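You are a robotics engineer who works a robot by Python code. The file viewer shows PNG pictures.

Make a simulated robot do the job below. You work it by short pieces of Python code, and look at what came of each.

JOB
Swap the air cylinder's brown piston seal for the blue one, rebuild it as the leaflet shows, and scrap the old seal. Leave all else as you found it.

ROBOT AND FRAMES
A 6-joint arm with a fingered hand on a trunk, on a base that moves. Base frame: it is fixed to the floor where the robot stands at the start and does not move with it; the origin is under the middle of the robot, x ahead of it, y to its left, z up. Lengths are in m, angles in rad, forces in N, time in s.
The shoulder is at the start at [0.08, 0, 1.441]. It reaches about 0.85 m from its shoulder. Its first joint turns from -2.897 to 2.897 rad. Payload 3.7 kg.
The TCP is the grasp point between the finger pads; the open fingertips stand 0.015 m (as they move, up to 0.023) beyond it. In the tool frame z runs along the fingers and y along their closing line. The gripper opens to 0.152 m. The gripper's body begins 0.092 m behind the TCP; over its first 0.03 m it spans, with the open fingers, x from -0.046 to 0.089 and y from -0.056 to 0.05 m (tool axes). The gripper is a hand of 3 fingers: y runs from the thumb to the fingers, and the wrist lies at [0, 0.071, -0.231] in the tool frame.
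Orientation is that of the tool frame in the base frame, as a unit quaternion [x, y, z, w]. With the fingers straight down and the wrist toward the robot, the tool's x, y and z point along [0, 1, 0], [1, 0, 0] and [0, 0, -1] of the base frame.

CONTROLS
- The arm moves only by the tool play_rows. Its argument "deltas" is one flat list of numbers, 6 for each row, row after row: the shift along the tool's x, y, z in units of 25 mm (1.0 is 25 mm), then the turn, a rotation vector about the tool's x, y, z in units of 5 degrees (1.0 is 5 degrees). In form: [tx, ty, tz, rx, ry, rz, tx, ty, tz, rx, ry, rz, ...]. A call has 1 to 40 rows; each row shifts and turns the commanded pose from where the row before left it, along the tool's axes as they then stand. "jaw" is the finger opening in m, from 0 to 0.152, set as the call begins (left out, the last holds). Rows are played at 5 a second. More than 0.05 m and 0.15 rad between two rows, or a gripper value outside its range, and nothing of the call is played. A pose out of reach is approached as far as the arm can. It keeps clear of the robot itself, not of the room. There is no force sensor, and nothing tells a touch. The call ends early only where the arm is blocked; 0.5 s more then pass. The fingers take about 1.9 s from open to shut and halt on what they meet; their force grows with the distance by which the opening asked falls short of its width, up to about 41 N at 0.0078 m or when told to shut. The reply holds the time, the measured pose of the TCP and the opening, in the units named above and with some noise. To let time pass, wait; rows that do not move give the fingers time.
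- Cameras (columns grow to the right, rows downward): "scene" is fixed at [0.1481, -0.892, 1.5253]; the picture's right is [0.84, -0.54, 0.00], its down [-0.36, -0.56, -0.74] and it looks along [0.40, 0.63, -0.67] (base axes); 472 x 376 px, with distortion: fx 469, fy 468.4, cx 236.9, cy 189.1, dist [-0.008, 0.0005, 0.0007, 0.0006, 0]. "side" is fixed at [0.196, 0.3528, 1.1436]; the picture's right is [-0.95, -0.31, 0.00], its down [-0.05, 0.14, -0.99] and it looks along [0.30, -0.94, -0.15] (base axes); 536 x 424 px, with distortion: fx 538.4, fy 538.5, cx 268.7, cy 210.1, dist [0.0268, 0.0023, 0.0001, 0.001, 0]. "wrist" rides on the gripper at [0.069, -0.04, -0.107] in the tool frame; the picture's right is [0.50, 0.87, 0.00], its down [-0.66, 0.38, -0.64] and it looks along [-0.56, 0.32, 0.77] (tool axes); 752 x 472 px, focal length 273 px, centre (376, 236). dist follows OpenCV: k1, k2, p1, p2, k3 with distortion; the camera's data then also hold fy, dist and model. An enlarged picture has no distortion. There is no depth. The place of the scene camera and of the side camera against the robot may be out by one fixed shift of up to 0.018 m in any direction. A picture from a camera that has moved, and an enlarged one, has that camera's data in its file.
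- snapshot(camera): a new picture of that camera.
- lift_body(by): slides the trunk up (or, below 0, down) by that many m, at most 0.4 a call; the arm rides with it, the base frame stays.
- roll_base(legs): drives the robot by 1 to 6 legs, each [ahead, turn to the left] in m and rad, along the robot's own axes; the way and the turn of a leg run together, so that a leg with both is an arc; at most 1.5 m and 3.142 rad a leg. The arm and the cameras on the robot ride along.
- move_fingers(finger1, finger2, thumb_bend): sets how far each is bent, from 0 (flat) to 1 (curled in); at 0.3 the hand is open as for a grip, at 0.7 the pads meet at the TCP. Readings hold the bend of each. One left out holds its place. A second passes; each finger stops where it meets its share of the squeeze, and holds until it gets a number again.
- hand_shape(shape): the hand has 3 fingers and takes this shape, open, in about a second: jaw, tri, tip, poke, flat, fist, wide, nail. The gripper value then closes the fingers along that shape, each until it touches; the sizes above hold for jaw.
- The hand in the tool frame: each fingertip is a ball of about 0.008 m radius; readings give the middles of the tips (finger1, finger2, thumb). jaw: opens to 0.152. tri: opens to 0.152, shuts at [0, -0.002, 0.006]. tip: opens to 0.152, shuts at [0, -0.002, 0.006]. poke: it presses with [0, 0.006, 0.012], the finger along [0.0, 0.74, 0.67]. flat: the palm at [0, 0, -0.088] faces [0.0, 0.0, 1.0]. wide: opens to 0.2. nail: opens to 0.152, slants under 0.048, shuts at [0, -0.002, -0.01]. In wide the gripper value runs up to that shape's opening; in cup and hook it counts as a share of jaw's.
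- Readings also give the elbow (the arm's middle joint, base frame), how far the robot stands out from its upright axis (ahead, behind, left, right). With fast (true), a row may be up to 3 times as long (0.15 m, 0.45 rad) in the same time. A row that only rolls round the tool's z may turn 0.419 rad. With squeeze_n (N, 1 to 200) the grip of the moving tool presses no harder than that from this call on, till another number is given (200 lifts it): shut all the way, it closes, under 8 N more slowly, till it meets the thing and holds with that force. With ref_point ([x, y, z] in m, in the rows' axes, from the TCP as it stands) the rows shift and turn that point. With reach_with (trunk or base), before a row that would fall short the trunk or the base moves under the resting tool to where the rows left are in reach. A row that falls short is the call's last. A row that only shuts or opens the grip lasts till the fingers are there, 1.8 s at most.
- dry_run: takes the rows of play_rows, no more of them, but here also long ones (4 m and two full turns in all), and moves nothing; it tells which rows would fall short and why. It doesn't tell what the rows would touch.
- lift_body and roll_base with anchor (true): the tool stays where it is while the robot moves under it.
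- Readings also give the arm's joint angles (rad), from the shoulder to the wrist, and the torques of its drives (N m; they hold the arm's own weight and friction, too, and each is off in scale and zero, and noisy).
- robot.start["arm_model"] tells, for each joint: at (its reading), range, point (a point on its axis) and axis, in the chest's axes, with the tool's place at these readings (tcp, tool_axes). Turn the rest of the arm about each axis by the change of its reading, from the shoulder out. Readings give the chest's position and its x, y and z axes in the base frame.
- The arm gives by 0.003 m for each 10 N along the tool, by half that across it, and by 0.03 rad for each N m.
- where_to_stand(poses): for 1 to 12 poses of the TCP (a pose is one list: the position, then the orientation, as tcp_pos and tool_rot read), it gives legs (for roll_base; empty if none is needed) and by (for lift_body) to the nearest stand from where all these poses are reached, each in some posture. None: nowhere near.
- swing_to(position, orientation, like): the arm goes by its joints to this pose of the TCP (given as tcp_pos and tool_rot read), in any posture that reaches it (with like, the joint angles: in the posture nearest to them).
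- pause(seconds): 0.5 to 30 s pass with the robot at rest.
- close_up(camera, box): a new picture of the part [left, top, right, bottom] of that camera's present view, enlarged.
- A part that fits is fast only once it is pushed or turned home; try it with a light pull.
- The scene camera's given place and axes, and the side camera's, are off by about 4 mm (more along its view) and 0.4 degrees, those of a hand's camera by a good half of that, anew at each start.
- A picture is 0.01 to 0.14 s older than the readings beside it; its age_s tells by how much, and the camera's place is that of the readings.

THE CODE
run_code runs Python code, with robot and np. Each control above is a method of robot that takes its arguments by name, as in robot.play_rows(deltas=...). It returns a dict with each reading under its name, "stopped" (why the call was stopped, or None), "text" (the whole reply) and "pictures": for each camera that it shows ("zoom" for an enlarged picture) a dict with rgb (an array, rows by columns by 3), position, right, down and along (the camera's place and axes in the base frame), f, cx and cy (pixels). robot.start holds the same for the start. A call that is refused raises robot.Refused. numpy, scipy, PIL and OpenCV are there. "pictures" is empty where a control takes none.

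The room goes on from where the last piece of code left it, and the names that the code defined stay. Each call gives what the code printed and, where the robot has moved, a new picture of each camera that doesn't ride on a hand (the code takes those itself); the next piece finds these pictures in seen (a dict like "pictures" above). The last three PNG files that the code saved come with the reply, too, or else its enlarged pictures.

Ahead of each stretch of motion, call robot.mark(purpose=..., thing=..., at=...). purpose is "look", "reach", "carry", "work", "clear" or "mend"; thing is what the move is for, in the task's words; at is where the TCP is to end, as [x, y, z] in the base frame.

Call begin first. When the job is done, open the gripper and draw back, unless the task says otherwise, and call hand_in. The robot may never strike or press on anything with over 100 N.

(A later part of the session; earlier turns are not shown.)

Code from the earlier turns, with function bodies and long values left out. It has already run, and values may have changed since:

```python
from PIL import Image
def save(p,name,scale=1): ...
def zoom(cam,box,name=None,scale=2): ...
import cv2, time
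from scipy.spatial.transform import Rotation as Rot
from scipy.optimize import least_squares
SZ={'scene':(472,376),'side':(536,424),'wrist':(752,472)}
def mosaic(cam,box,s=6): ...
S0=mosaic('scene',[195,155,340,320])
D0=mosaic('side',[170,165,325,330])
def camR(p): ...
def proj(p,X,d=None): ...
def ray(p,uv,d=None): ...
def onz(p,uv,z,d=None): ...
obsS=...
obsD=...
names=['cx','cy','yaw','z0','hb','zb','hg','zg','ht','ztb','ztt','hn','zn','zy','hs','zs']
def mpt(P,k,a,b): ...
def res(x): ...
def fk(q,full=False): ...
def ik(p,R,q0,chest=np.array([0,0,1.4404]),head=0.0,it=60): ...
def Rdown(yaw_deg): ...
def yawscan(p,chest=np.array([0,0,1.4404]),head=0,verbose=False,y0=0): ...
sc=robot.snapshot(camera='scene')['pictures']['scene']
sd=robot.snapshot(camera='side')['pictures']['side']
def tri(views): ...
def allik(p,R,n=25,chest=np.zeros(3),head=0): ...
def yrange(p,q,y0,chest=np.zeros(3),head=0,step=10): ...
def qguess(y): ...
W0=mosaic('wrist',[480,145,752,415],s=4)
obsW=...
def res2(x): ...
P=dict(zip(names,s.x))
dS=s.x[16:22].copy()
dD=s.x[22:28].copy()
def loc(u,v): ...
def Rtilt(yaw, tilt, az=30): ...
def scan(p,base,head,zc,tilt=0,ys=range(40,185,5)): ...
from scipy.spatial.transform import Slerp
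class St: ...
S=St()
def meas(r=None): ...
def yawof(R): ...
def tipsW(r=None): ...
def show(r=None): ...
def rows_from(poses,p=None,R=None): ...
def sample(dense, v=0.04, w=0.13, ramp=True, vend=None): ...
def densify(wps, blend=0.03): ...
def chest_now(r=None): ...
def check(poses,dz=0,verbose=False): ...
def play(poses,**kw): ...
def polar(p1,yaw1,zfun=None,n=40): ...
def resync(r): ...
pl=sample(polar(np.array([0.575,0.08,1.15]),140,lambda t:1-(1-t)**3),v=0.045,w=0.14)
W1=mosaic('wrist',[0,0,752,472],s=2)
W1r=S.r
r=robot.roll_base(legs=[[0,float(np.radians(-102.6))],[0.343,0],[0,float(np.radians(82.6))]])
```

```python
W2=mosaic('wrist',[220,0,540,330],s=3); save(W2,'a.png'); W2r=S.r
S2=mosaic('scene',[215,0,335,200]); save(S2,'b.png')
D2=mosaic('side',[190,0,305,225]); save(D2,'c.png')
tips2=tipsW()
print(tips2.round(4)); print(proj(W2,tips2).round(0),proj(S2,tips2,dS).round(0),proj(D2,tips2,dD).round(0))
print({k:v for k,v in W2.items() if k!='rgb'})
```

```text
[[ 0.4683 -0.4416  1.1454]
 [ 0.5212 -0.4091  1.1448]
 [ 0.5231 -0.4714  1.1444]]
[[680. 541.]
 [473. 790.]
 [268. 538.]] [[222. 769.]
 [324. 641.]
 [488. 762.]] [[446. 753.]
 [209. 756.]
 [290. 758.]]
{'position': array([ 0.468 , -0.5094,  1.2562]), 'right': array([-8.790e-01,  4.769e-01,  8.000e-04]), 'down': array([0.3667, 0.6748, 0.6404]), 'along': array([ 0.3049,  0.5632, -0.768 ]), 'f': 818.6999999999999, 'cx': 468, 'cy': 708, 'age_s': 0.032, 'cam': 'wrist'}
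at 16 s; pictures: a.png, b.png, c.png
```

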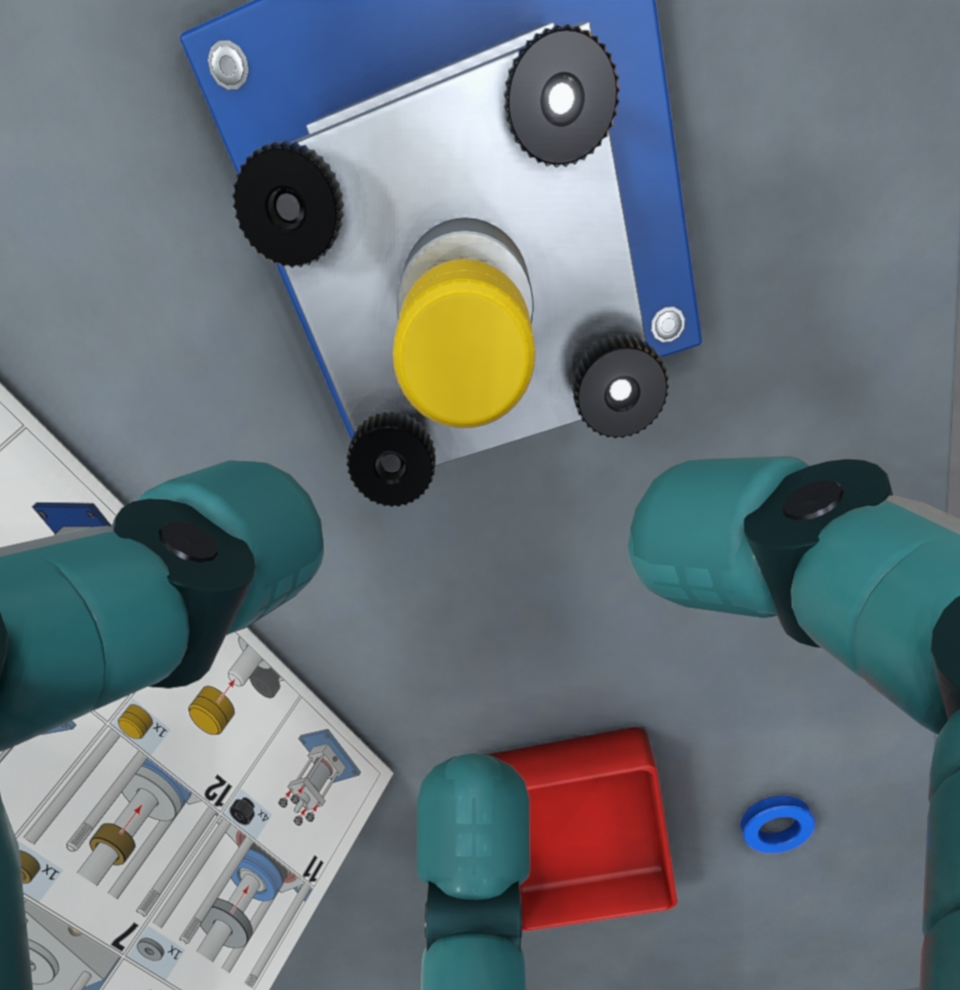

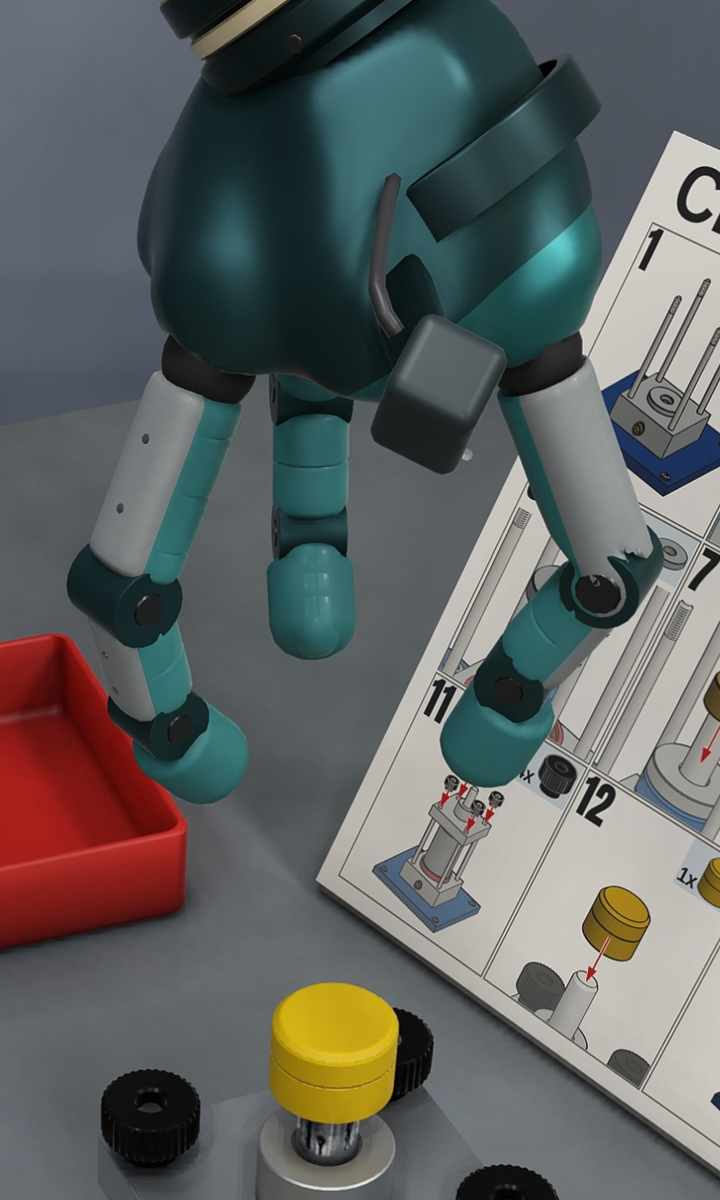

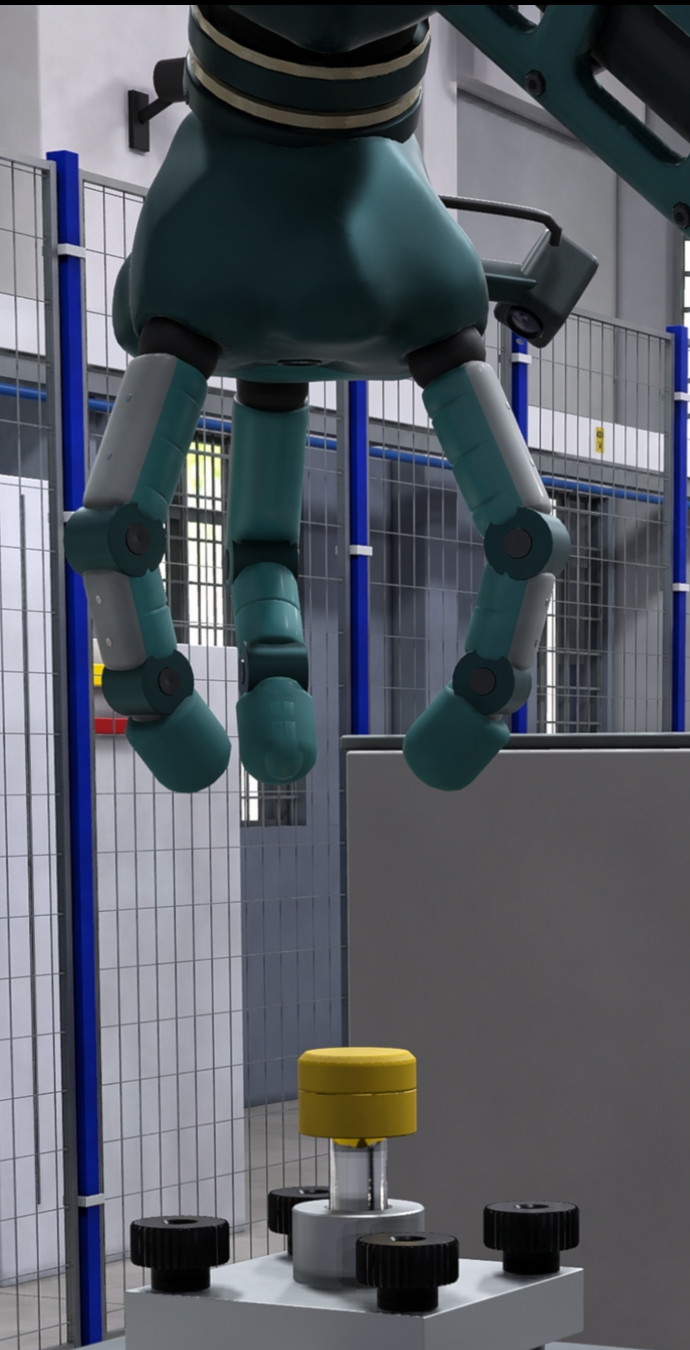

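```python
obsW2=[('n',-1,-1,562,96),('n',1,-1,288,204),('n',1,1,391,466),('n',-1,1,621,391),('y',0,0,464,353),('s',1,-1,227,65),('s',-1,1,668,325),('bt',1,-1,181,37),('bt',-1,1,701,343)]
def fpt(az,r,z,lat):
    a=np.radians(az); return np.array([r*np.cos(a)-lat*np.sin(a),r*np.sin(a)+lat*np.cos(a),z])
p0_,R0_=meas(robot.start); p1_,R1_=meas(W1r); p2_,R2_=meas(W2r)
def wd(pic,Rtool,m,extra=np.zeros(6)):
    # mount error m (tool axes) -> world perturbation
    return np.r_[Rtool@m[:3]+extra[:3],Rtool@m[3:]+extra[3:]]
def toolR_from_pic(pic):
    return camR(pic).T@CAMT
CAMT=np.array([[0.5,0.866,0],[-0.6634,0.383,-0.6428],[-0.5567,0.3214,0.766]]); u_,_,v_=np.linalg.svd(CAMT); CAMT=u_@v_
CAMP=np.array([0.0693,-0.04,-0.107])
for pic,(pp,RR) in((W0,(p0_,R0_)),(W1,(p1_,R1_)),(W2,(p2_,R2_))):
    print((RR.T@(pic['position']-pp)).round(4), (camR(pic)@RR).round(3).ravel())
def res3(x):
    P=dict(zip(names,x)); dS=x[16:22].copy(); dD=x[22:28].copy(); m=x[28:34]; sh=x[34:37]; e0=x[37:43]; e2=x[43:49]; F=x[49:61]; r=[]
    r+=list(dS[:3]/0.003)+list(dS[3:]/0.005)+list(dD[:3]/0.003)+list(dD[3:]/0.005)+list(m[:3]/0.0015)+list(m[3:]/0.003)+list(sh/0.012)
    for e in(e0,e2): r+=list(e[:3]/0.0007)+list(e[3:]/0.0015)
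    dS[:3]+=sh; dD[:3]+=sh
    for p,obs,d in((S0,obsS,dS),(D0,obsD,dD),(W0,obsW,wd(W0,R0_,m,e0)),(W2,obsW2,wd(W2,R2_,m,e2))):
        for k,a,b,u,v in obs: r+=list((proj(p,mpt(P,k,a,b),d)[0]-[u,v])/1.5)
    def hp(az,j,side,th=False):
        o=6 if th else 0; rr,z,w_=F[o+3*j:o+3*j+3]; return fpt(az,rr,z,side*w_)
    Wt=lambda q:p2_+e2[:3]+R2_@q
    for pic,d,q,uv in[(S2,dS,hp(30,0,-1),(149,609)),(S2,dS,hp(30,1,-1),(181,729)),(S2,dS,hp(270,0,1,1),(597,595)),(S2,dS,hp(270,1,1,1),(507,692)),
        (D2,dD,hp(150,0,-1),(137,540)),(D2,dD,hp(150,1,-1),(171,681)),(D2,dD,hp(30,0,1),(517,541)),(D2,dD,hp(30,1,1),(481,681)),
        (W2,wd(W2,R2_,m,e2),hp(30,1,-1),(815,498)),(W2,wd(W2,R2_,m,e2),hp(270,1,1,1),(188,541))]:
        r+=list((proj(pic,Wt(q),d)[0]-uv)/2)
    for q,uv in[(hp(30,0,-1),(1143,415)),(hp(270,0,1,1),(362,404)),(hp(30,1,-1),(982,332)),(hp(270,1,1,1),(566,360))]:
        r+=list((proj(W1,p1_+R1_@q,wd(W1,R1_,m))[0]-uv)/3)
    return np.array(r)
s=least_squares(res3,np.r_[[P[n] for n in names],np.zeros(33),[.057,-.049,.01,.047,-.014,.009]*2],x_scale=0.001)
print({k:float(v) for k,v in zip(names,s.x.round(4))}); print('S',s.x[16:22].round(4),'D',s.x[22:28].round(4),'m',s.x[28:34].round(4),'sh',s.x[34:37].round(4),'e',s.x[37:49].round(4),'F',s.x[49:].round(4)); print((s.fun[-66:]).round(1))
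P=dict(zip(names,s.x)); dS=s.x[16:22].copy(); dD=s.x[22:28].copy(); dS[:3]+=s.x[34:37]; dD[:3]+=s.x[34:37]; MW=s.x[28:34]
C=np.array([P['cx'],P['cy']]); YAW=P['yaw']; z0=P['z0']
print(np.sqrt(np.diag(np.linalg.inv(s.jac.T@s.jac)))[:4])
```

```text
[ 0.0696 -0.0369 -0.1066] [ 0.501  0.866  0.    -0.661  0.382 -0.646 -0.559  0.323  0.763]
[ 0.068  -0.0398 -0.1063] [ 0.5    0.866  0.001 -0.662  0.383 -0.644 -0.558  0.321  0.765]
[ 0.0668 -0.0401 -0.1055] [ 0.499  0.867 -0.002 -0.664  0.381 -0.644 -0.557  0.323  0.765]
{'cx': 0.4975, 'cy': -0.458, 'yaw': -0.181, 'z0': 0.8569, 'hb': 0.0837, 'zb': 0.0103, 'hg': 0.0455, 'zg': 0.0408, 'ht': 0.0455, 'ztb': 0.1316, 'ztt': 0.1489, 'hn': 0.0346, 'zn': 0.1673, 'zy': 0.2106, 'hs': 0.0706, 'zs': 0.0127}
S [-0.0005  0.0026 -0.003  -0.0068 -0.0042 -0.0074] D [ 0.0009 -0.0021  0.0028  0.     -0.004  -0.003 ] m [-0.0028  0.001  -0.0001  0.0019  0.0003 -0.0001] sh [ 0.0065  0.0078 -0.0041] e [-0.0007 -0.0009  0.0003 -0.0011 -0.0006  0.      0.0007  0.0008 -0.0002
 -0.0013  0.0012  0.0005] F [ 0.06   -0.049   0.0084  0.0501 -0.0148  0.0077  0.0622 -0.0492  0.0091
  0.0442 -0.0182  0.0067]
[ 0.6  0.9  1.9  1.5  1.3  0.5 -0.4  0.3 -2.4 -1.3 -0.2  0.1 -0.8  0.6
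 -0.1 -1.7 -0.6  0.4  0.2 -0.4  0.7 -0.2 -1.   1.1 -0.1 -0.8  1.1 -0.2
  0.8  1.5 -0.1 -0.2  0.1 -0.1 -1.4 -1.1  0.   0.2 -0.9  0.1 -0.3 -0.5
  0.4 -0.5  0.8 -0.3  0.7 -1.   0.2  0.1  0.5  0.4  0.3  0.1  0.4 -0.4
  0.5 -0.2 -0.6 -0.1  0.4 -0.4 -1.2  0.4 -0.3  0.3]
[0.00068534 0.00070124 0.00205505 0.00182116]
at 16 s; pictures: none, as the robot has not moved
```

```python
def go(wps,v=0.04,w=0.13,blend=0.03,force=False,**kw):
    pl=sample(densify(wps,blend),v=v,w=w)
    bad,_=check(pl)
    if bad and not force:
        print('IK says short:',bad); print(robot.dry_run(deltas=rows_from(pl[:40]))['text']); raise RuntimeError('not in reach')
    r=play(pl,**kw); show(); return r
def view(cam,X,half=0.06,s=6,name=None):
    d={'scene':dS,'side':dD}[cam]; p={'scene':sc,'side':sd}[cam]
    uv=proj(p,X,d)[0]; dist=np.dot(np.array(X)-p['position'],p['along']); h=half*p['f']/dist
    W,H=SZ[cam]; box=[max(0,int(uv[0]-h)),max(0,int(uv[1]-h)),min(W,int(uv[0]+h)),min(H,int(uv[1]+h))]
    m=mosaic(cam,box,s)
    if name: save(m,name)
    return m
def wview(name=None,box=(270,110,482,300),s=4):
    m=mosaic('wrist',list(box),s)
    if name: save(m,name)
    return m
def combo(pics,name,h=None):
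    ims=[Image.fromarray(p['rgb']) if isinstance(p,dict) else p for p in pics]
    H=max(i.height for i in ims); W=sum(i.width for i in ims); o=Image.new('RGB',(W,H)); x=0
    for i in ims: o.paste(i,(x,0)); x+=i.width
    o.save(name)
robot.mark(purpose='reach',thing='yellow rod cap',at=[0.4975,-0.458,1.06])
go([(np.r_[C,1.10],Rdown(121)),(np.r_[C,1.060],Rdown(121))],v=0.03)
A=view('side',np.r_[C,1.06],0.08); B=view('scene',np.r_[C,1.06],0.08); combo([A,B],'a.png'); Wc=wview('b.png')
```

```text
t 17.4 tcp [ 0.4997 -0.4561  1.0596] yaw 121.0 err mm [ 2.2  1.9 -0.4] deg [-0.25  0.05 -0.04] w 0.0555 bend [0.56, 0.56, 0.55] chest z 1.4785 stop None
at 17 s; pictures: scene, side, a.png, b.png
```

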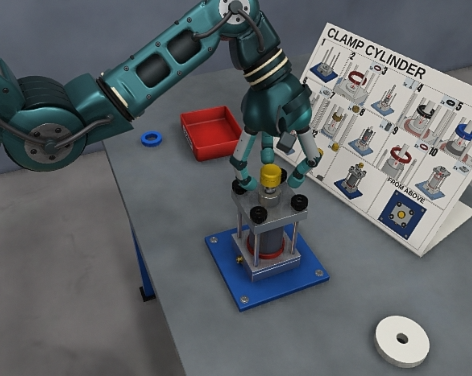

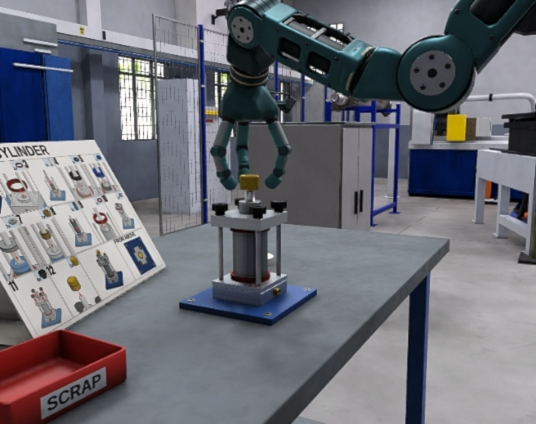

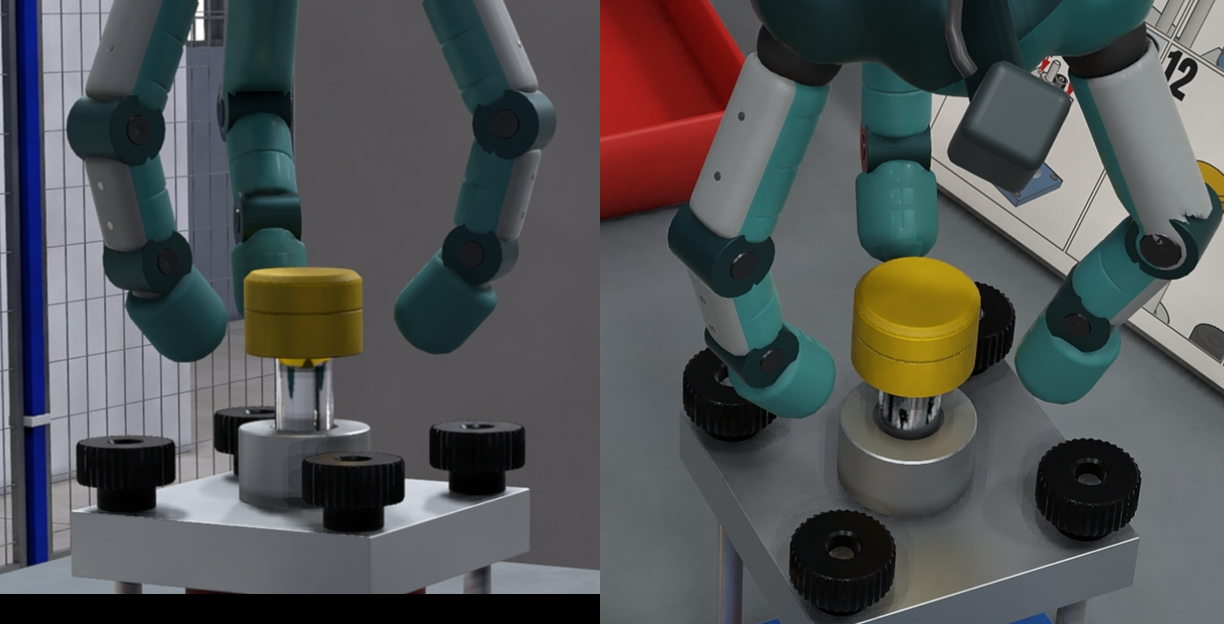

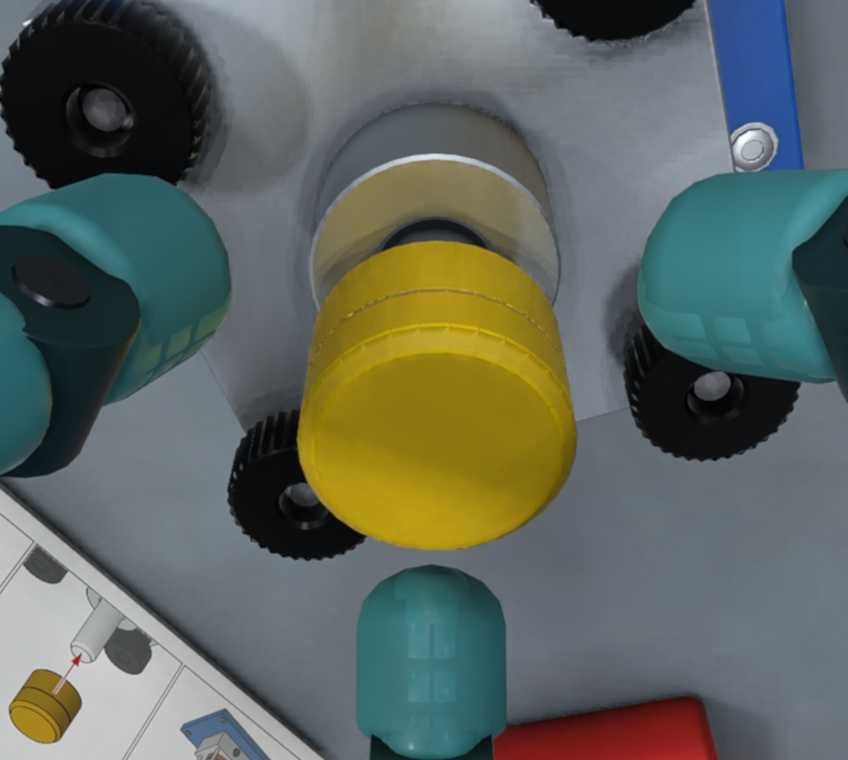

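```python
def grip(jaw,n=1,**kw):
    r=play([(S.p,S.R)]*n,jaw=jaw,**kw); show(); return r
def circ(t):
    t=np.array(t); A=2*(t[1:,:2]-t[0,:2]); b=(t[1:,:2]**2).sum(1)-(t[0,:2]**2).sum(); c=np.linalg.solve(A,b); return c,np.linalg.norm(t[0,:2]-c)
def tipinfo():
    t=np.array(S.r['fingertips']); c,rr=circ(t); print('tips r',(np.linalg.norm(t[:,:2],axis=1)*1000).round(1),'z',(t[:,2]*1000).round(1),'centre(tool)',(c*1000).round(1),'R %.1f'%(rr*1000),'world(cmd)',(S.p+S.R@np.r_[c,t[:,2].mean()]).round(4))
robot.mark(purpose='work',thing='pull the yellow rod cap off',at=[0.4975,-0.458,1.12])
grip(0.0,squeeze_n=20); tipinfo(); print(S.r['text'])
A=view('side',np.r_[C,1.06],0.08); B=view('scene',np.r_[C,1.06],0.08); combo([A,B],'a.png'); Wc2=wview('b.png')
```

```text
t 19.7 tcp [ 0.4983 -0.4557  1.0579] yaw 121.0 err mm [ 0.8  2.3 -2.1] deg [-0.25  0.05 -0.04] w 0.0284 bend [0.63, 0.64, 0.63] chest z 1.4788 stop None
tips r [22.4 20.1 20.6] z [6.  4.7 6.8] centre(tool) [1.3 0.4] R 21.1 world(cmd) [ 0.4962 -0.4583  1.0542]
time_s: 19.7
tcp_pos: [0.4983, -0.4557, 1.0579]
tool_rot: [-0.267, 0.964, -0.002, -0.001]
gripper_width: 0.0284
shape: jaw
bend: [0.63, 0.64, 0.63]
fingertips: [[0.019, 0.0118, 0.006], [-0.0174, 0.0101, 0.0047], [-0.0003, -0.0206, 0.0068]]
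joint angles: [-0.244, 0.534, 0.0, 1.506, -0.555, -1.587, -2.332]
joint torques: [-0.34, 15.06, -0.17, 6.35, -0.56, 0.43, 0.03]
elbow: [0.2132, -0.3758, 1.2034]
joints allow a turn about the tool's z of: [0.873, -0.698]
trunk travel left (down, up): [-0.838, 0.002]
robot x, y, heading: [-0.0671, -0.3365, -0.326]
stands out: [0.631, 0.268, 0.304, 0.304]
chest position: [-0.0644, -0.3344, 1.4788]
chest axes: [[0.9485, -0.3167, -0.0005], [0.3167, 0.9485, -0.0001], [0.0005, -0.0001, 1.0]]
at 20 s; pictures: scene, side, a.png, b.png
```

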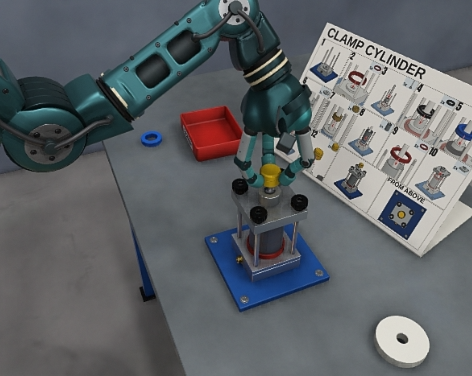

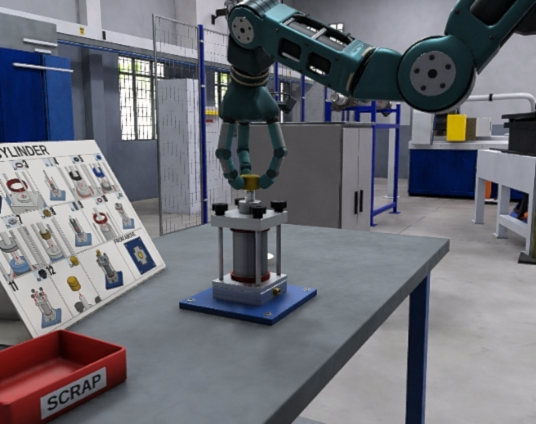

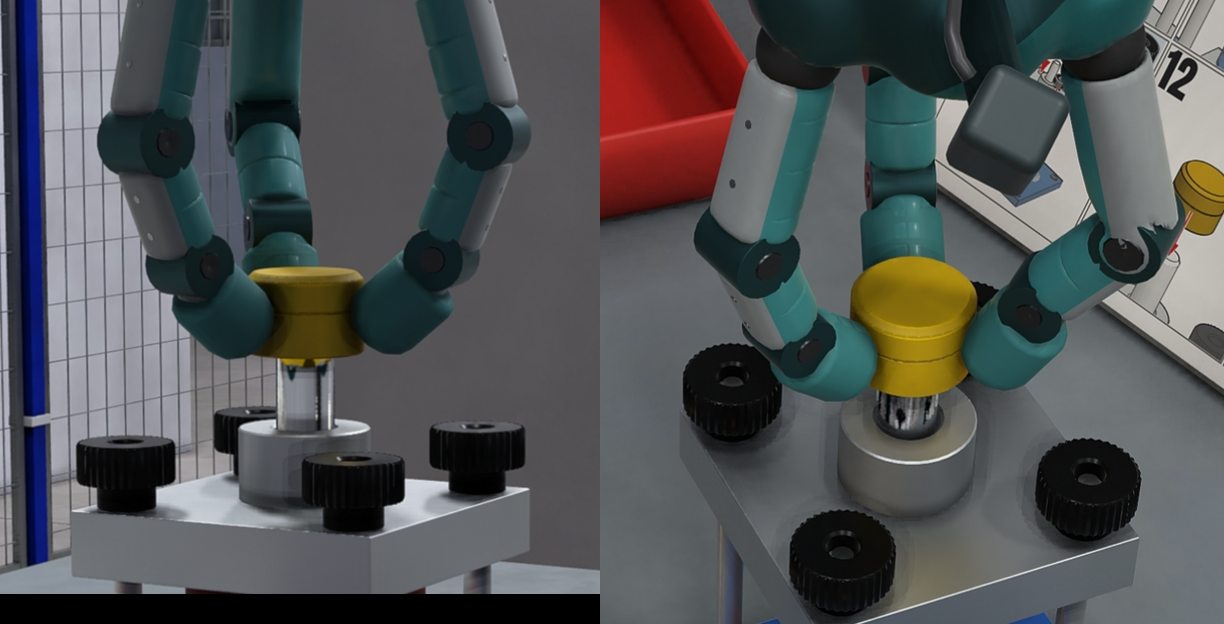

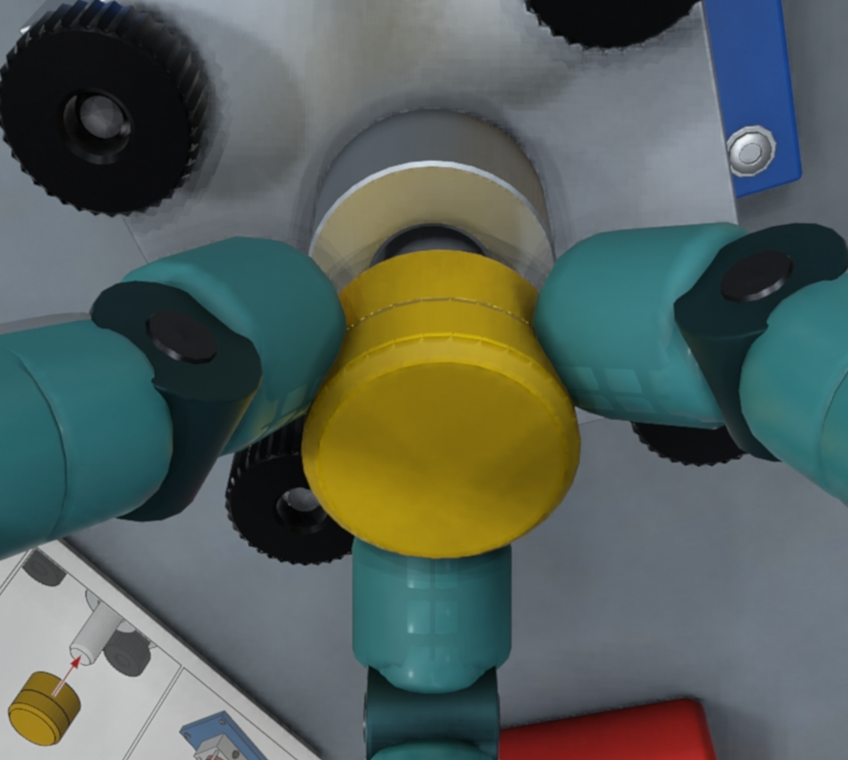

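```python
CC=np.array([0.4965,-0.4582])
go([(np.r_[CC,1.068],S.R),(np.r_[CC,1.115],S.R)],v=0.012,blend=0.004); tipinfo()
A=view('side',np.r_[C,1.07],0.08); B=view('scene',np.r_[C,1.07],0.08); combo([A,B],'a.png'); Wc3=wview('b.png')
```

```text
t 22.2 tcp [ 0.4979 -0.4559  1.1137] yaw 121.0 err mm [ 1.4  2.3 -1.3] deg [-0.25  0.05 -0.04] w 0.0269 bend [0.65, 0.66, 0.63] chest z 1.4782 stop None
tips r [20.1 17.8 18.5] z [5.1 4.  5.2] centre(tool) [1.3 0.2] R 18.8 world(cmd) [ 0.4952 -0.4587  1.1102]
at 22 s; pictures: scene, side, a.png, b.png
```

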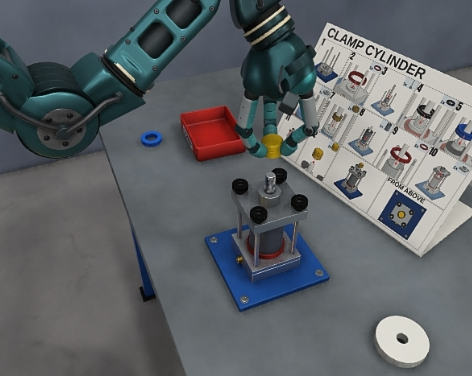

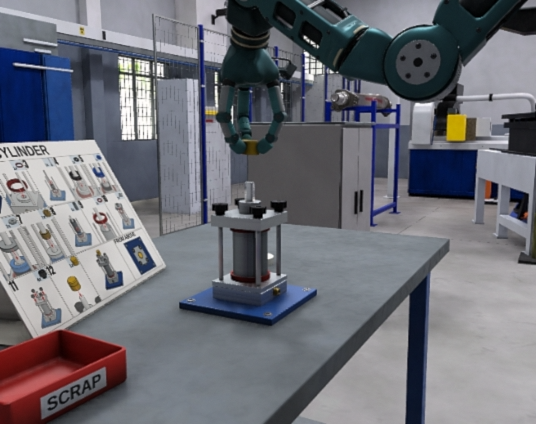

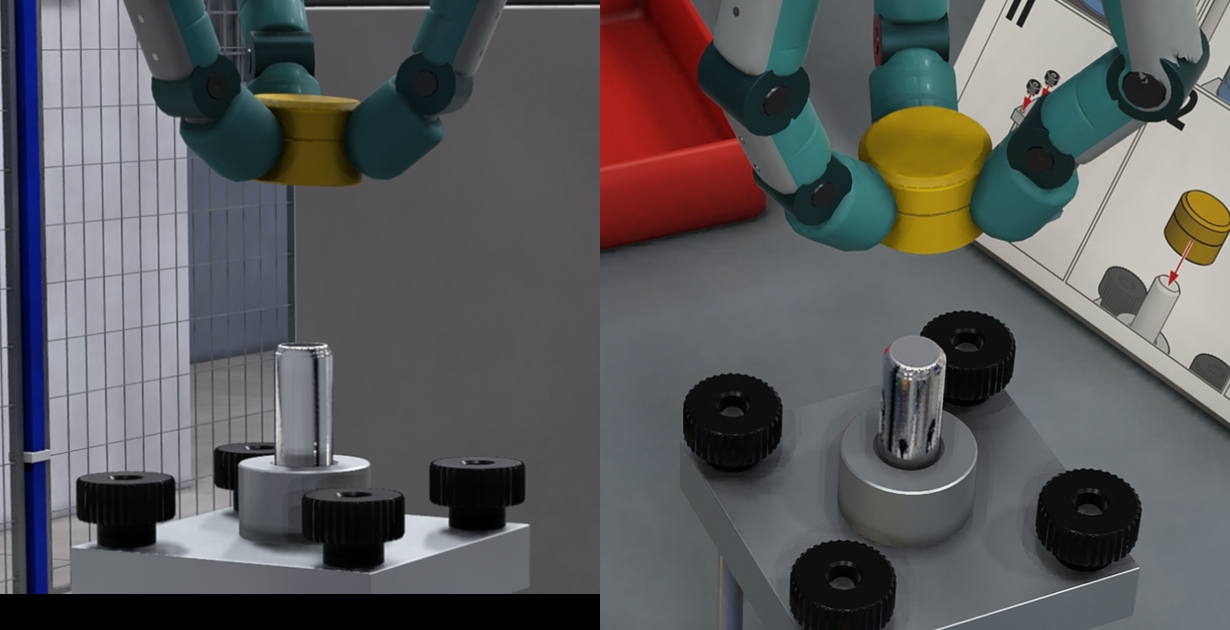

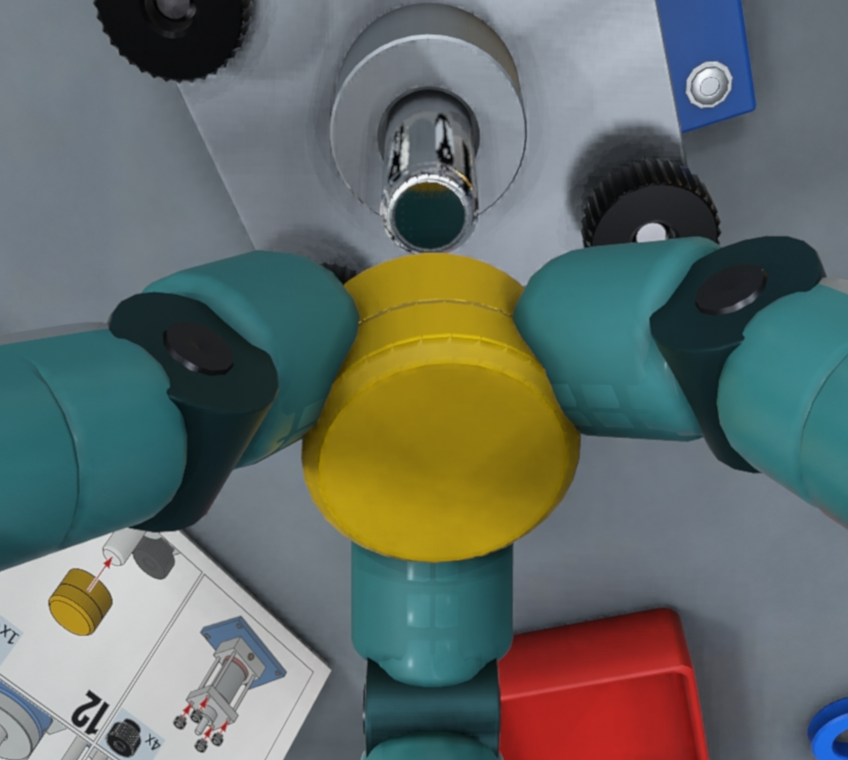

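```python
def toloc(X):
    X=np.atleast_2d(X); c,s=np.cos(YAW),np.sin(YAW); d=X[:,:2]-C
    return np.c_[d[:,0]*c+d[:,1]*s,-d[:,0]*s+d[:,1]*c,X[:,2]]
def arm_spheres(q,ch,hd):
    pp,RR,pts,axs=fk(q,True); Rc=Rot.from_euler('z',hd).as_matrix(); Wf=lambda x:Rc@x+ch
    p=Wf(pp); R=Rc@RR; el=Wf(pts[2]); wr=Wf(pts[4]); out=[]
    for t in np.linspace(0,1,7): out.append(('forearm',el+(wr-el)*t,0.06))
    out.append(('elbow',el,0.08)); out.append(('wrist',wr,0.075))
    for y,z,rr in((0,-0.118,0.054),(0.02,-0.165,0.045),(0.045,-0.2,0.055)): out.append(('hand',p+R@[0,y,z],rr))
    out.append(('cam',p+R@[0.075,-0.043,-0.115],0.024))
    return out
def clear(poses,top=1.026,rod=True,dz=0):
    bad,qs=check(poses,dz); ch,hd=chest_now(); ch=ch+[0,0,dz]; best={}
    la=np.array([0.703,-0.185,z0]); lb=np.array([0.742,-0.606,z0]); e1=(lb-la)/np.linalg.norm(lb-la); e2=np.cross([0,0,1],e1); up=np.cos(np.radians(35))*np.array([0,0,1])+np.sin(np.radians(35))*e2
    for i,q in enumerate(qs):
        for n,X,rr in arm_spheres(q,ch,hd):
            l=toloc(X)[0]
            ds={'cyl':np.linalg.norm(np.maximum([abs(l[0])-0.048,abs(l[1])-0.048,l[2]-top],0))-rr,'table':(X[2]-z0-rr) if l[0]>-0.21-rr else 1}
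            if rod and n!='hand': ds['rod']=np.linalg.norm([l[0],l[1],max(0,l[2]-1.06)])-0.008-rr
            a=np.clip((X-la)@e1,0,0.425); b=np.clip((X-la)@up,0,0.30); ds['leaf']=np.linalg.norm(X-(la+a*e1+b*up))-rr
            for k,dv in ds.items():
                if dv<best.get(k,(9,))[0]: best[k]=(round(float(dv),3),n,i)
    return bad,best
def plan(wps,v=0.04,w=0.13,blend=0.03): return sample(densify(wps,blend),v=v,w=w)
CAPT=np.r_[loc(-0.03,-0.18),0.874]; print(CAPT)
wp=[(np.r_[CAPT[:2],1.10],Rdown(116),0.08),(CAPT+[0,0,0.012],Rdown(116))]
pl=plan(wp); print(len(pl),clear(pl))
```

```text
[ 0.43557201 -0.62963391  0.874     ]
11 ([], {'cyl': (0.045, 'wrist', 10), 'table': (0.093, 'hand', 10), 'rod': (0.07, 'wrist', 10), 'leaf': (0.287, 'hand', 10)})
at 22 s; pictures: none, as the robot has not moved
```

```python
def path(wps,w=0.135,acc=0.022,p0=None,R0_=None):
    # wps: (p,R,blend,v) ; v = metres per row on the leg that leads to the point
    W=[(S.p if p0 is None else p0,S.R if R0_ is None else R0_,0,0)]+[(np.array(a[0],float),a[1],a[2],a[3]) for a in wps]
    def lerp(a,b,t): return (a[0]+(b[0]-a[0])*t, a[1]@Rot.from_rotvec(Rot.from_matrix(a[1].T@b[1]).as_rotvec()*t).as_matrix())
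    D=[W[0][:2]]; V=[]; cur=W[0]
    for i in range(1,len(W)):
        if i<len(W)-1 and W[i][2]>0:
            la=np.linalg.norm(W[i][0]-W[i-1][0]); lb=np.linalg.norm(W[i+1][0]-W[i][0])
            ta=min(W[i][2]/max(la,1e-6),0.5 if W[i-1][2]>0 else 0.95); tb=min(W[i][2]/max(lb,1e-6),0.5 if (i+1<len(W)-1 and W[i+1][2]>0) else 0.95)
            A=lerp(W[i],W[i-1],ta); B=lerp(W[i],W[i+1],tb)
            D+=[lerp(cur,A,t) for t in np.linspace(0,1,21)[1:]]; V+=[W[i][3]]*20
            D+=[lerp(lerp(A,W[i],t),lerp(W[i],B,t),t) for t in np.linspace(0,1,21)[1:]]; V+=list(np.linspace(W[i][3],W[i+1][3],20)); cur=B
        else:
            D+=[lerp(cur,W[i],t) for t in np.linspace(0,1,21)[1:]]; V+=[W[i][3]]*20; cur=W[i]
    Pn=np.array([d[0] for d in D]); Rs=Rot.from_matrix(np.array([d[1] for d in D]))
    dl=np.linalg.norm(np.diff(Pn,axis=0),axis=1); dr=(Rs[:-1].inv()*Rs[1:]).magnitude()
    ds=np.maximum(np.maximum(dl,dr*0.3),1e-9); vm=ds/np.maximum(np.maximum(dl/np.array(V),dr/w),1e-12)
    v=vm.copy(); pv=0.008
    for i in range(len(v)): v[i]=min(v[i],np.sqrt(pv**2+2*acc*ds[i])); pv=v[i]
    pv=0.004
    for i in range(len(v)-1,-1,-1): v[i]=min(v[i],np.sqrt(pv**2+2*acc*ds[i])); pv=v[i]
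    T=np.r_[0,np.cumsum(ds/v+1e-9)]; n=max(1,int(np.ceil(T[-1]))); sl=Slerp(T,Rs)
    return [(np.array([np.interp(a,T,Pn[:,k]) for k in range(3)]),sl(min(a,T[-1])).as_matrix()) for a in np.linspace(0,T[-1],n+1)[1:]]
def run(wps,force=False,w=0.135,**kw):
    pl=path(wps,w=w); bad,_=check(pl)
    if bad and not force:
        print('IK says short:',bad); print(robot.dry_run(deltas=rows_from(pl[:40]))['text']); raise RuntimeError('not in reach')
    r=play(pl,**kw); show(); return r
robot.mark(purpose='carry',thing='yellow rod cap',at=CAPT.tolist())
run([(np.r_[CAPT[:2],1.105],Rdown(116),0.07,0.045),(CAPT+[0,0,0.012],Rdown(116),0,0.045),(CAPT+[0,0,0.001],Rdown(116),0,0.006)],squeeze_n=10); tipinfo()
A=view('side',CAPT,0.06); Wc4=wview(); combo([A,Wc4],'a.png')
```

```text
t 25.1 tcp [ 0.4373 -0.628   0.8735] yaw 116.0 err mm [ 1.7  1.6 -1.5] deg [0.   0.   0.02] w 0.0262 bend [0.64, 0.65, 0.63] chest z 1.4782 stop None
tips r [20.1 18.8 20. ] z [5.1 5.4 4.6] centre(tool) [ 0.8 -0.4] R 19.6 world(cmd) [ 0.4351 -0.6303  0.87  ]
at 25 s; pictures: scene, side, a.png
```

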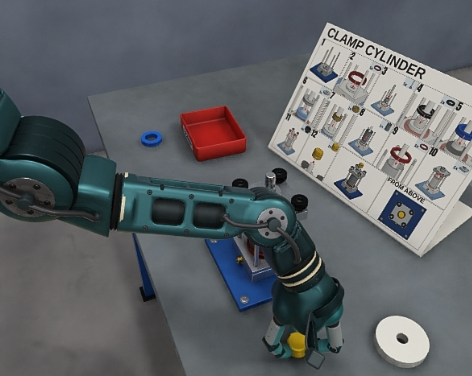

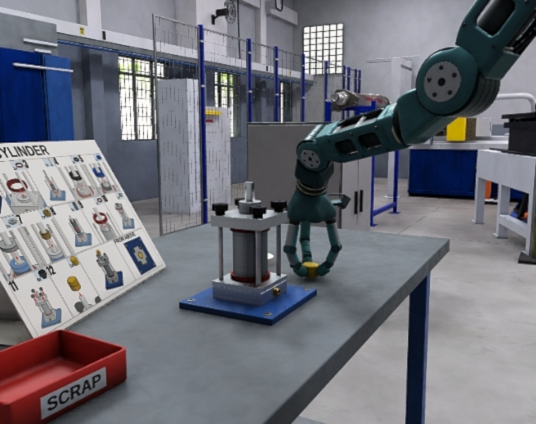

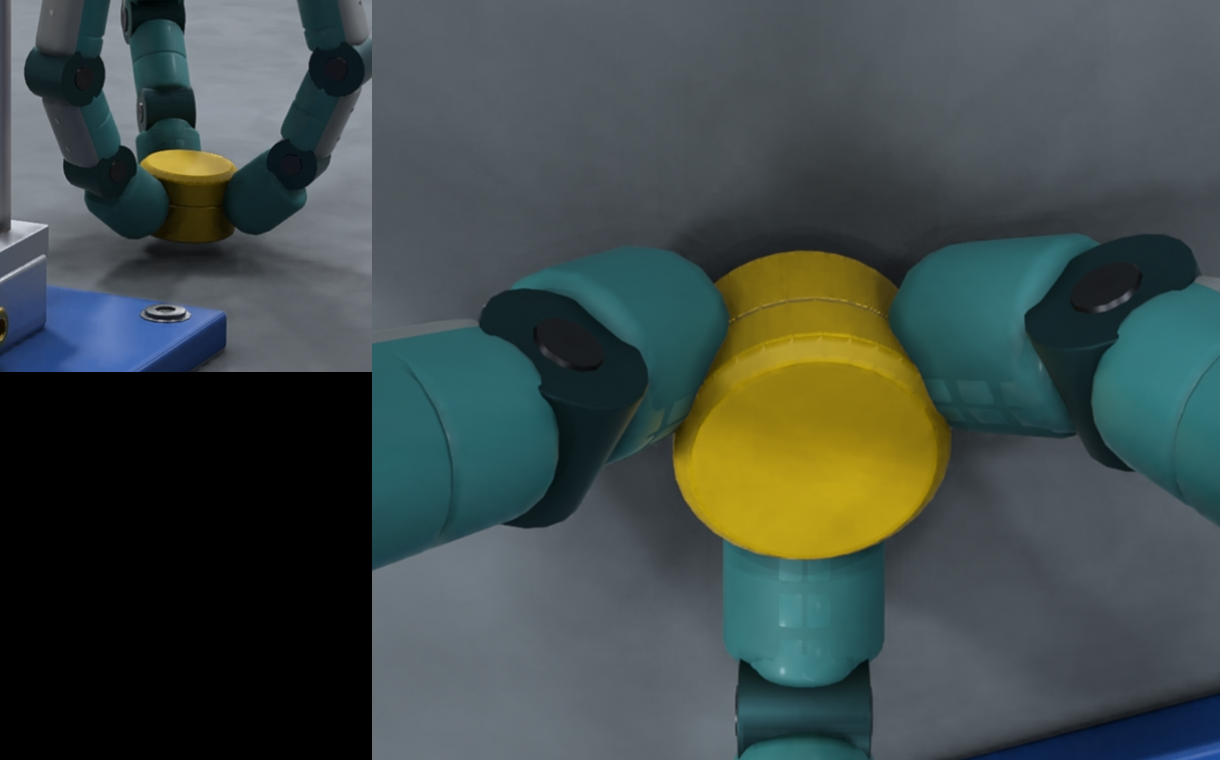

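```python
def ring(c,z,r,n=72):
    a=np.linspace(0,2*np.pi,n+1); return np.c_[c[0]+r*np.cos(a),c[1]+r*np.sin(a),np.full(n+1,z)]
def dof(p):
    return {'scene':dS,'side':dD}.get(p.get('cam'),p.get('d'))
def overlay(p,curves,name=None,k=1,col=(0,255,0)):
    im=cv2.resize(p['rgb'],None,fx=k,fy=k,interpolation=cv2.INTER_CUBIC).copy()
    for X in curves:
        uv=(proj(p,X,dof(p))+0.5)*k-0.5
        cv2.polylines(im,[np.round(uv*8).astype(np.int32)],False,col,1,cv2.LINE_AA,3)
    im=Image.fromarray(im)
    if name: im.save(name)
    return im
A=view('side',CAPT,0.035); B=view('scene',CAPT,0.035)
cv_=[ring([0.4351,-0.6300],z0,0.0158),ring([0.4351,-0.6300],z0+0.024,0.0158)]
combo([overlay(A,cv_,k=3),overlay(B,cv_,k=3)],'a.png')
```

```text
at 25 s; pictures: a.png
```

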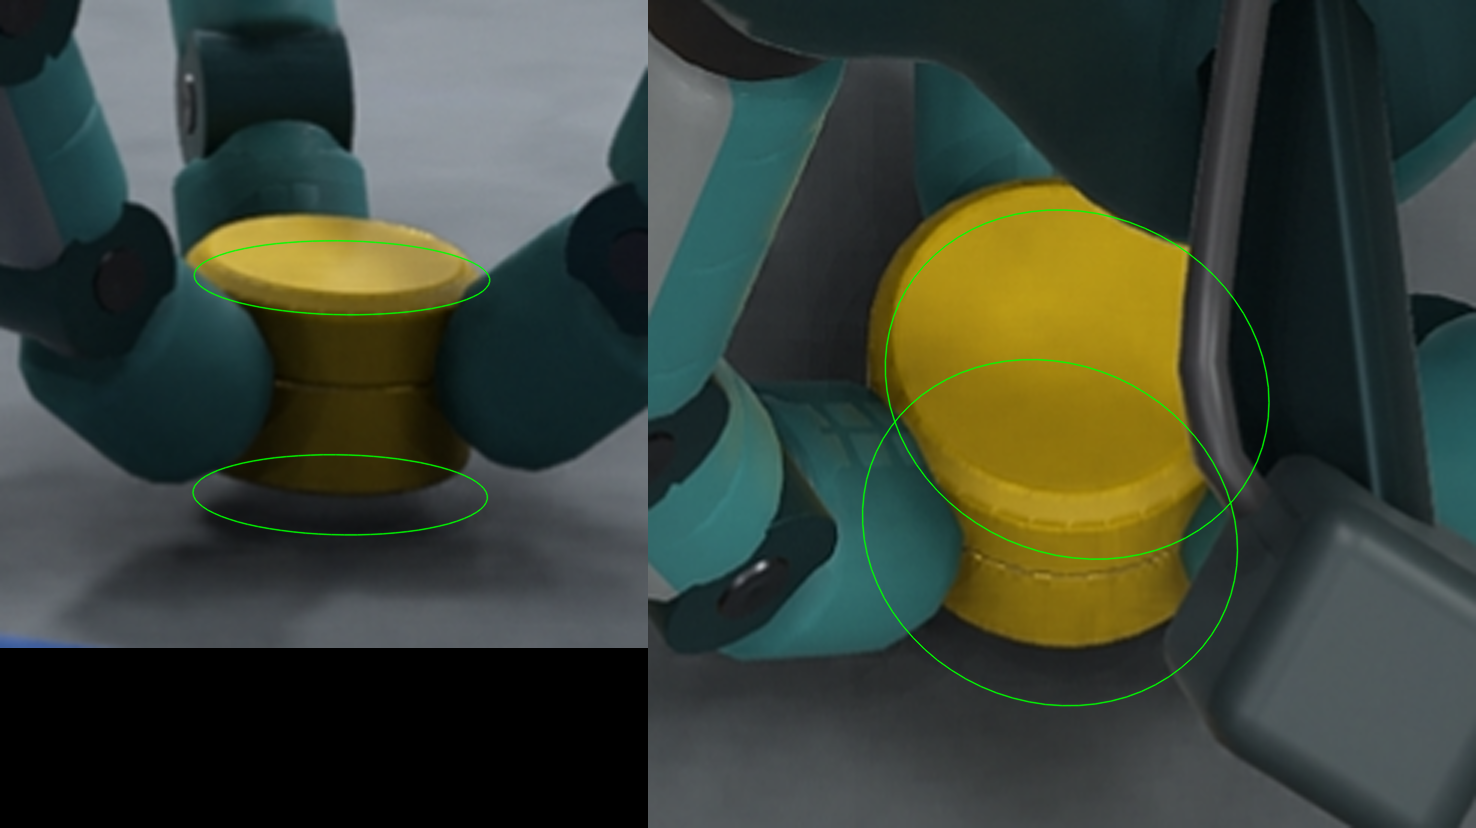

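```python
run([(np.r_[CAPT[:2],0.871],Rdown(116),0,0.004)])
robot.mark(purpose='clear',thing='yellow rod cap',at=[*CAPT[:2],0.92])
grip(0.046)
CAP_POS=np.array([0.4351,-0.6303]); CAP_Z=0.871
def nutxy(a,b): return loc(a*P['hn'],b*P['hn'])+(CC-C)
N1=nutxy(1,-1); print(N1)
robot.mark(purpose='reach',thing='first thumb nut',at=[*N1,1.026])
run([(np.r_[CAPT[:2],0.93],Rdown(116),0,0.04)])
wp=[(np.r_[CAPT[:2],1.085],Rdown(112),0.09,0.045),(np.r_[N1,1.085],Rdown(97),0.03,0.045),(np.r_[N1,1.048],Rdown(97),0,0.02)]
pl=path(wp); print(clear(pl))
run(wp,jaw=0.034)
A=view('side',np.r_[C,1.03],0.07); B=view('scene',np.r_[C,1.03],0.07); combo([A,B],'a.png'); Wn1=wview('b.png',box=(250,60,500,300)); Wn1['pose']=(S.p.copy(),S.R.copy())
```

```text
t 26.0 tcp [ 0.4376 -0.6261  0.8703] yaw 116.0 err mm [ 2.   3.5 -0.7] deg [-0.11 -0.03  0.02] w 0.0258 bend [0.64, 0.65, 0.63] chest z 1.4782 stop None
t 27.4 tcp [ 0.4374 -0.6259  0.8702] yaw 116.0 err mm [ 1.8  3.7 -0.8] deg [0.   0.   0.02] w 0.0443 bend [0.58, 0.58, 0.58] chest z 1.4782 stop None
[ 0.5243335  -0.49850671]
t 28.5 tcp [ 0.437  -0.6288  0.9278] yaw 116.0 err mm [ 1.4  0.8 -2.2] deg [0.   0.   0.02] w 0.0452 bend [0.58, 0.58, 0.58] chest z 1.4782 stop None
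([], {'cyl': (0.085, 'hand', 0), 'table': (0.158, 'hand', 0), 'rod': (0.104, 'wrist', 0), 'leaf': (0.293, 'hand', 8)})
t 30.6 tcp [ 0.5243 -0.4957  1.0482] yaw 96.9 err mm [-0.   2.8  0.2] deg [ 0.11  0.01 -0.12] w 0.0338 bend [0.61, 0.61, 0.61] chest z 1.4782 stop None
at 31 s; pictures: scene, side, a.png, b.png
```

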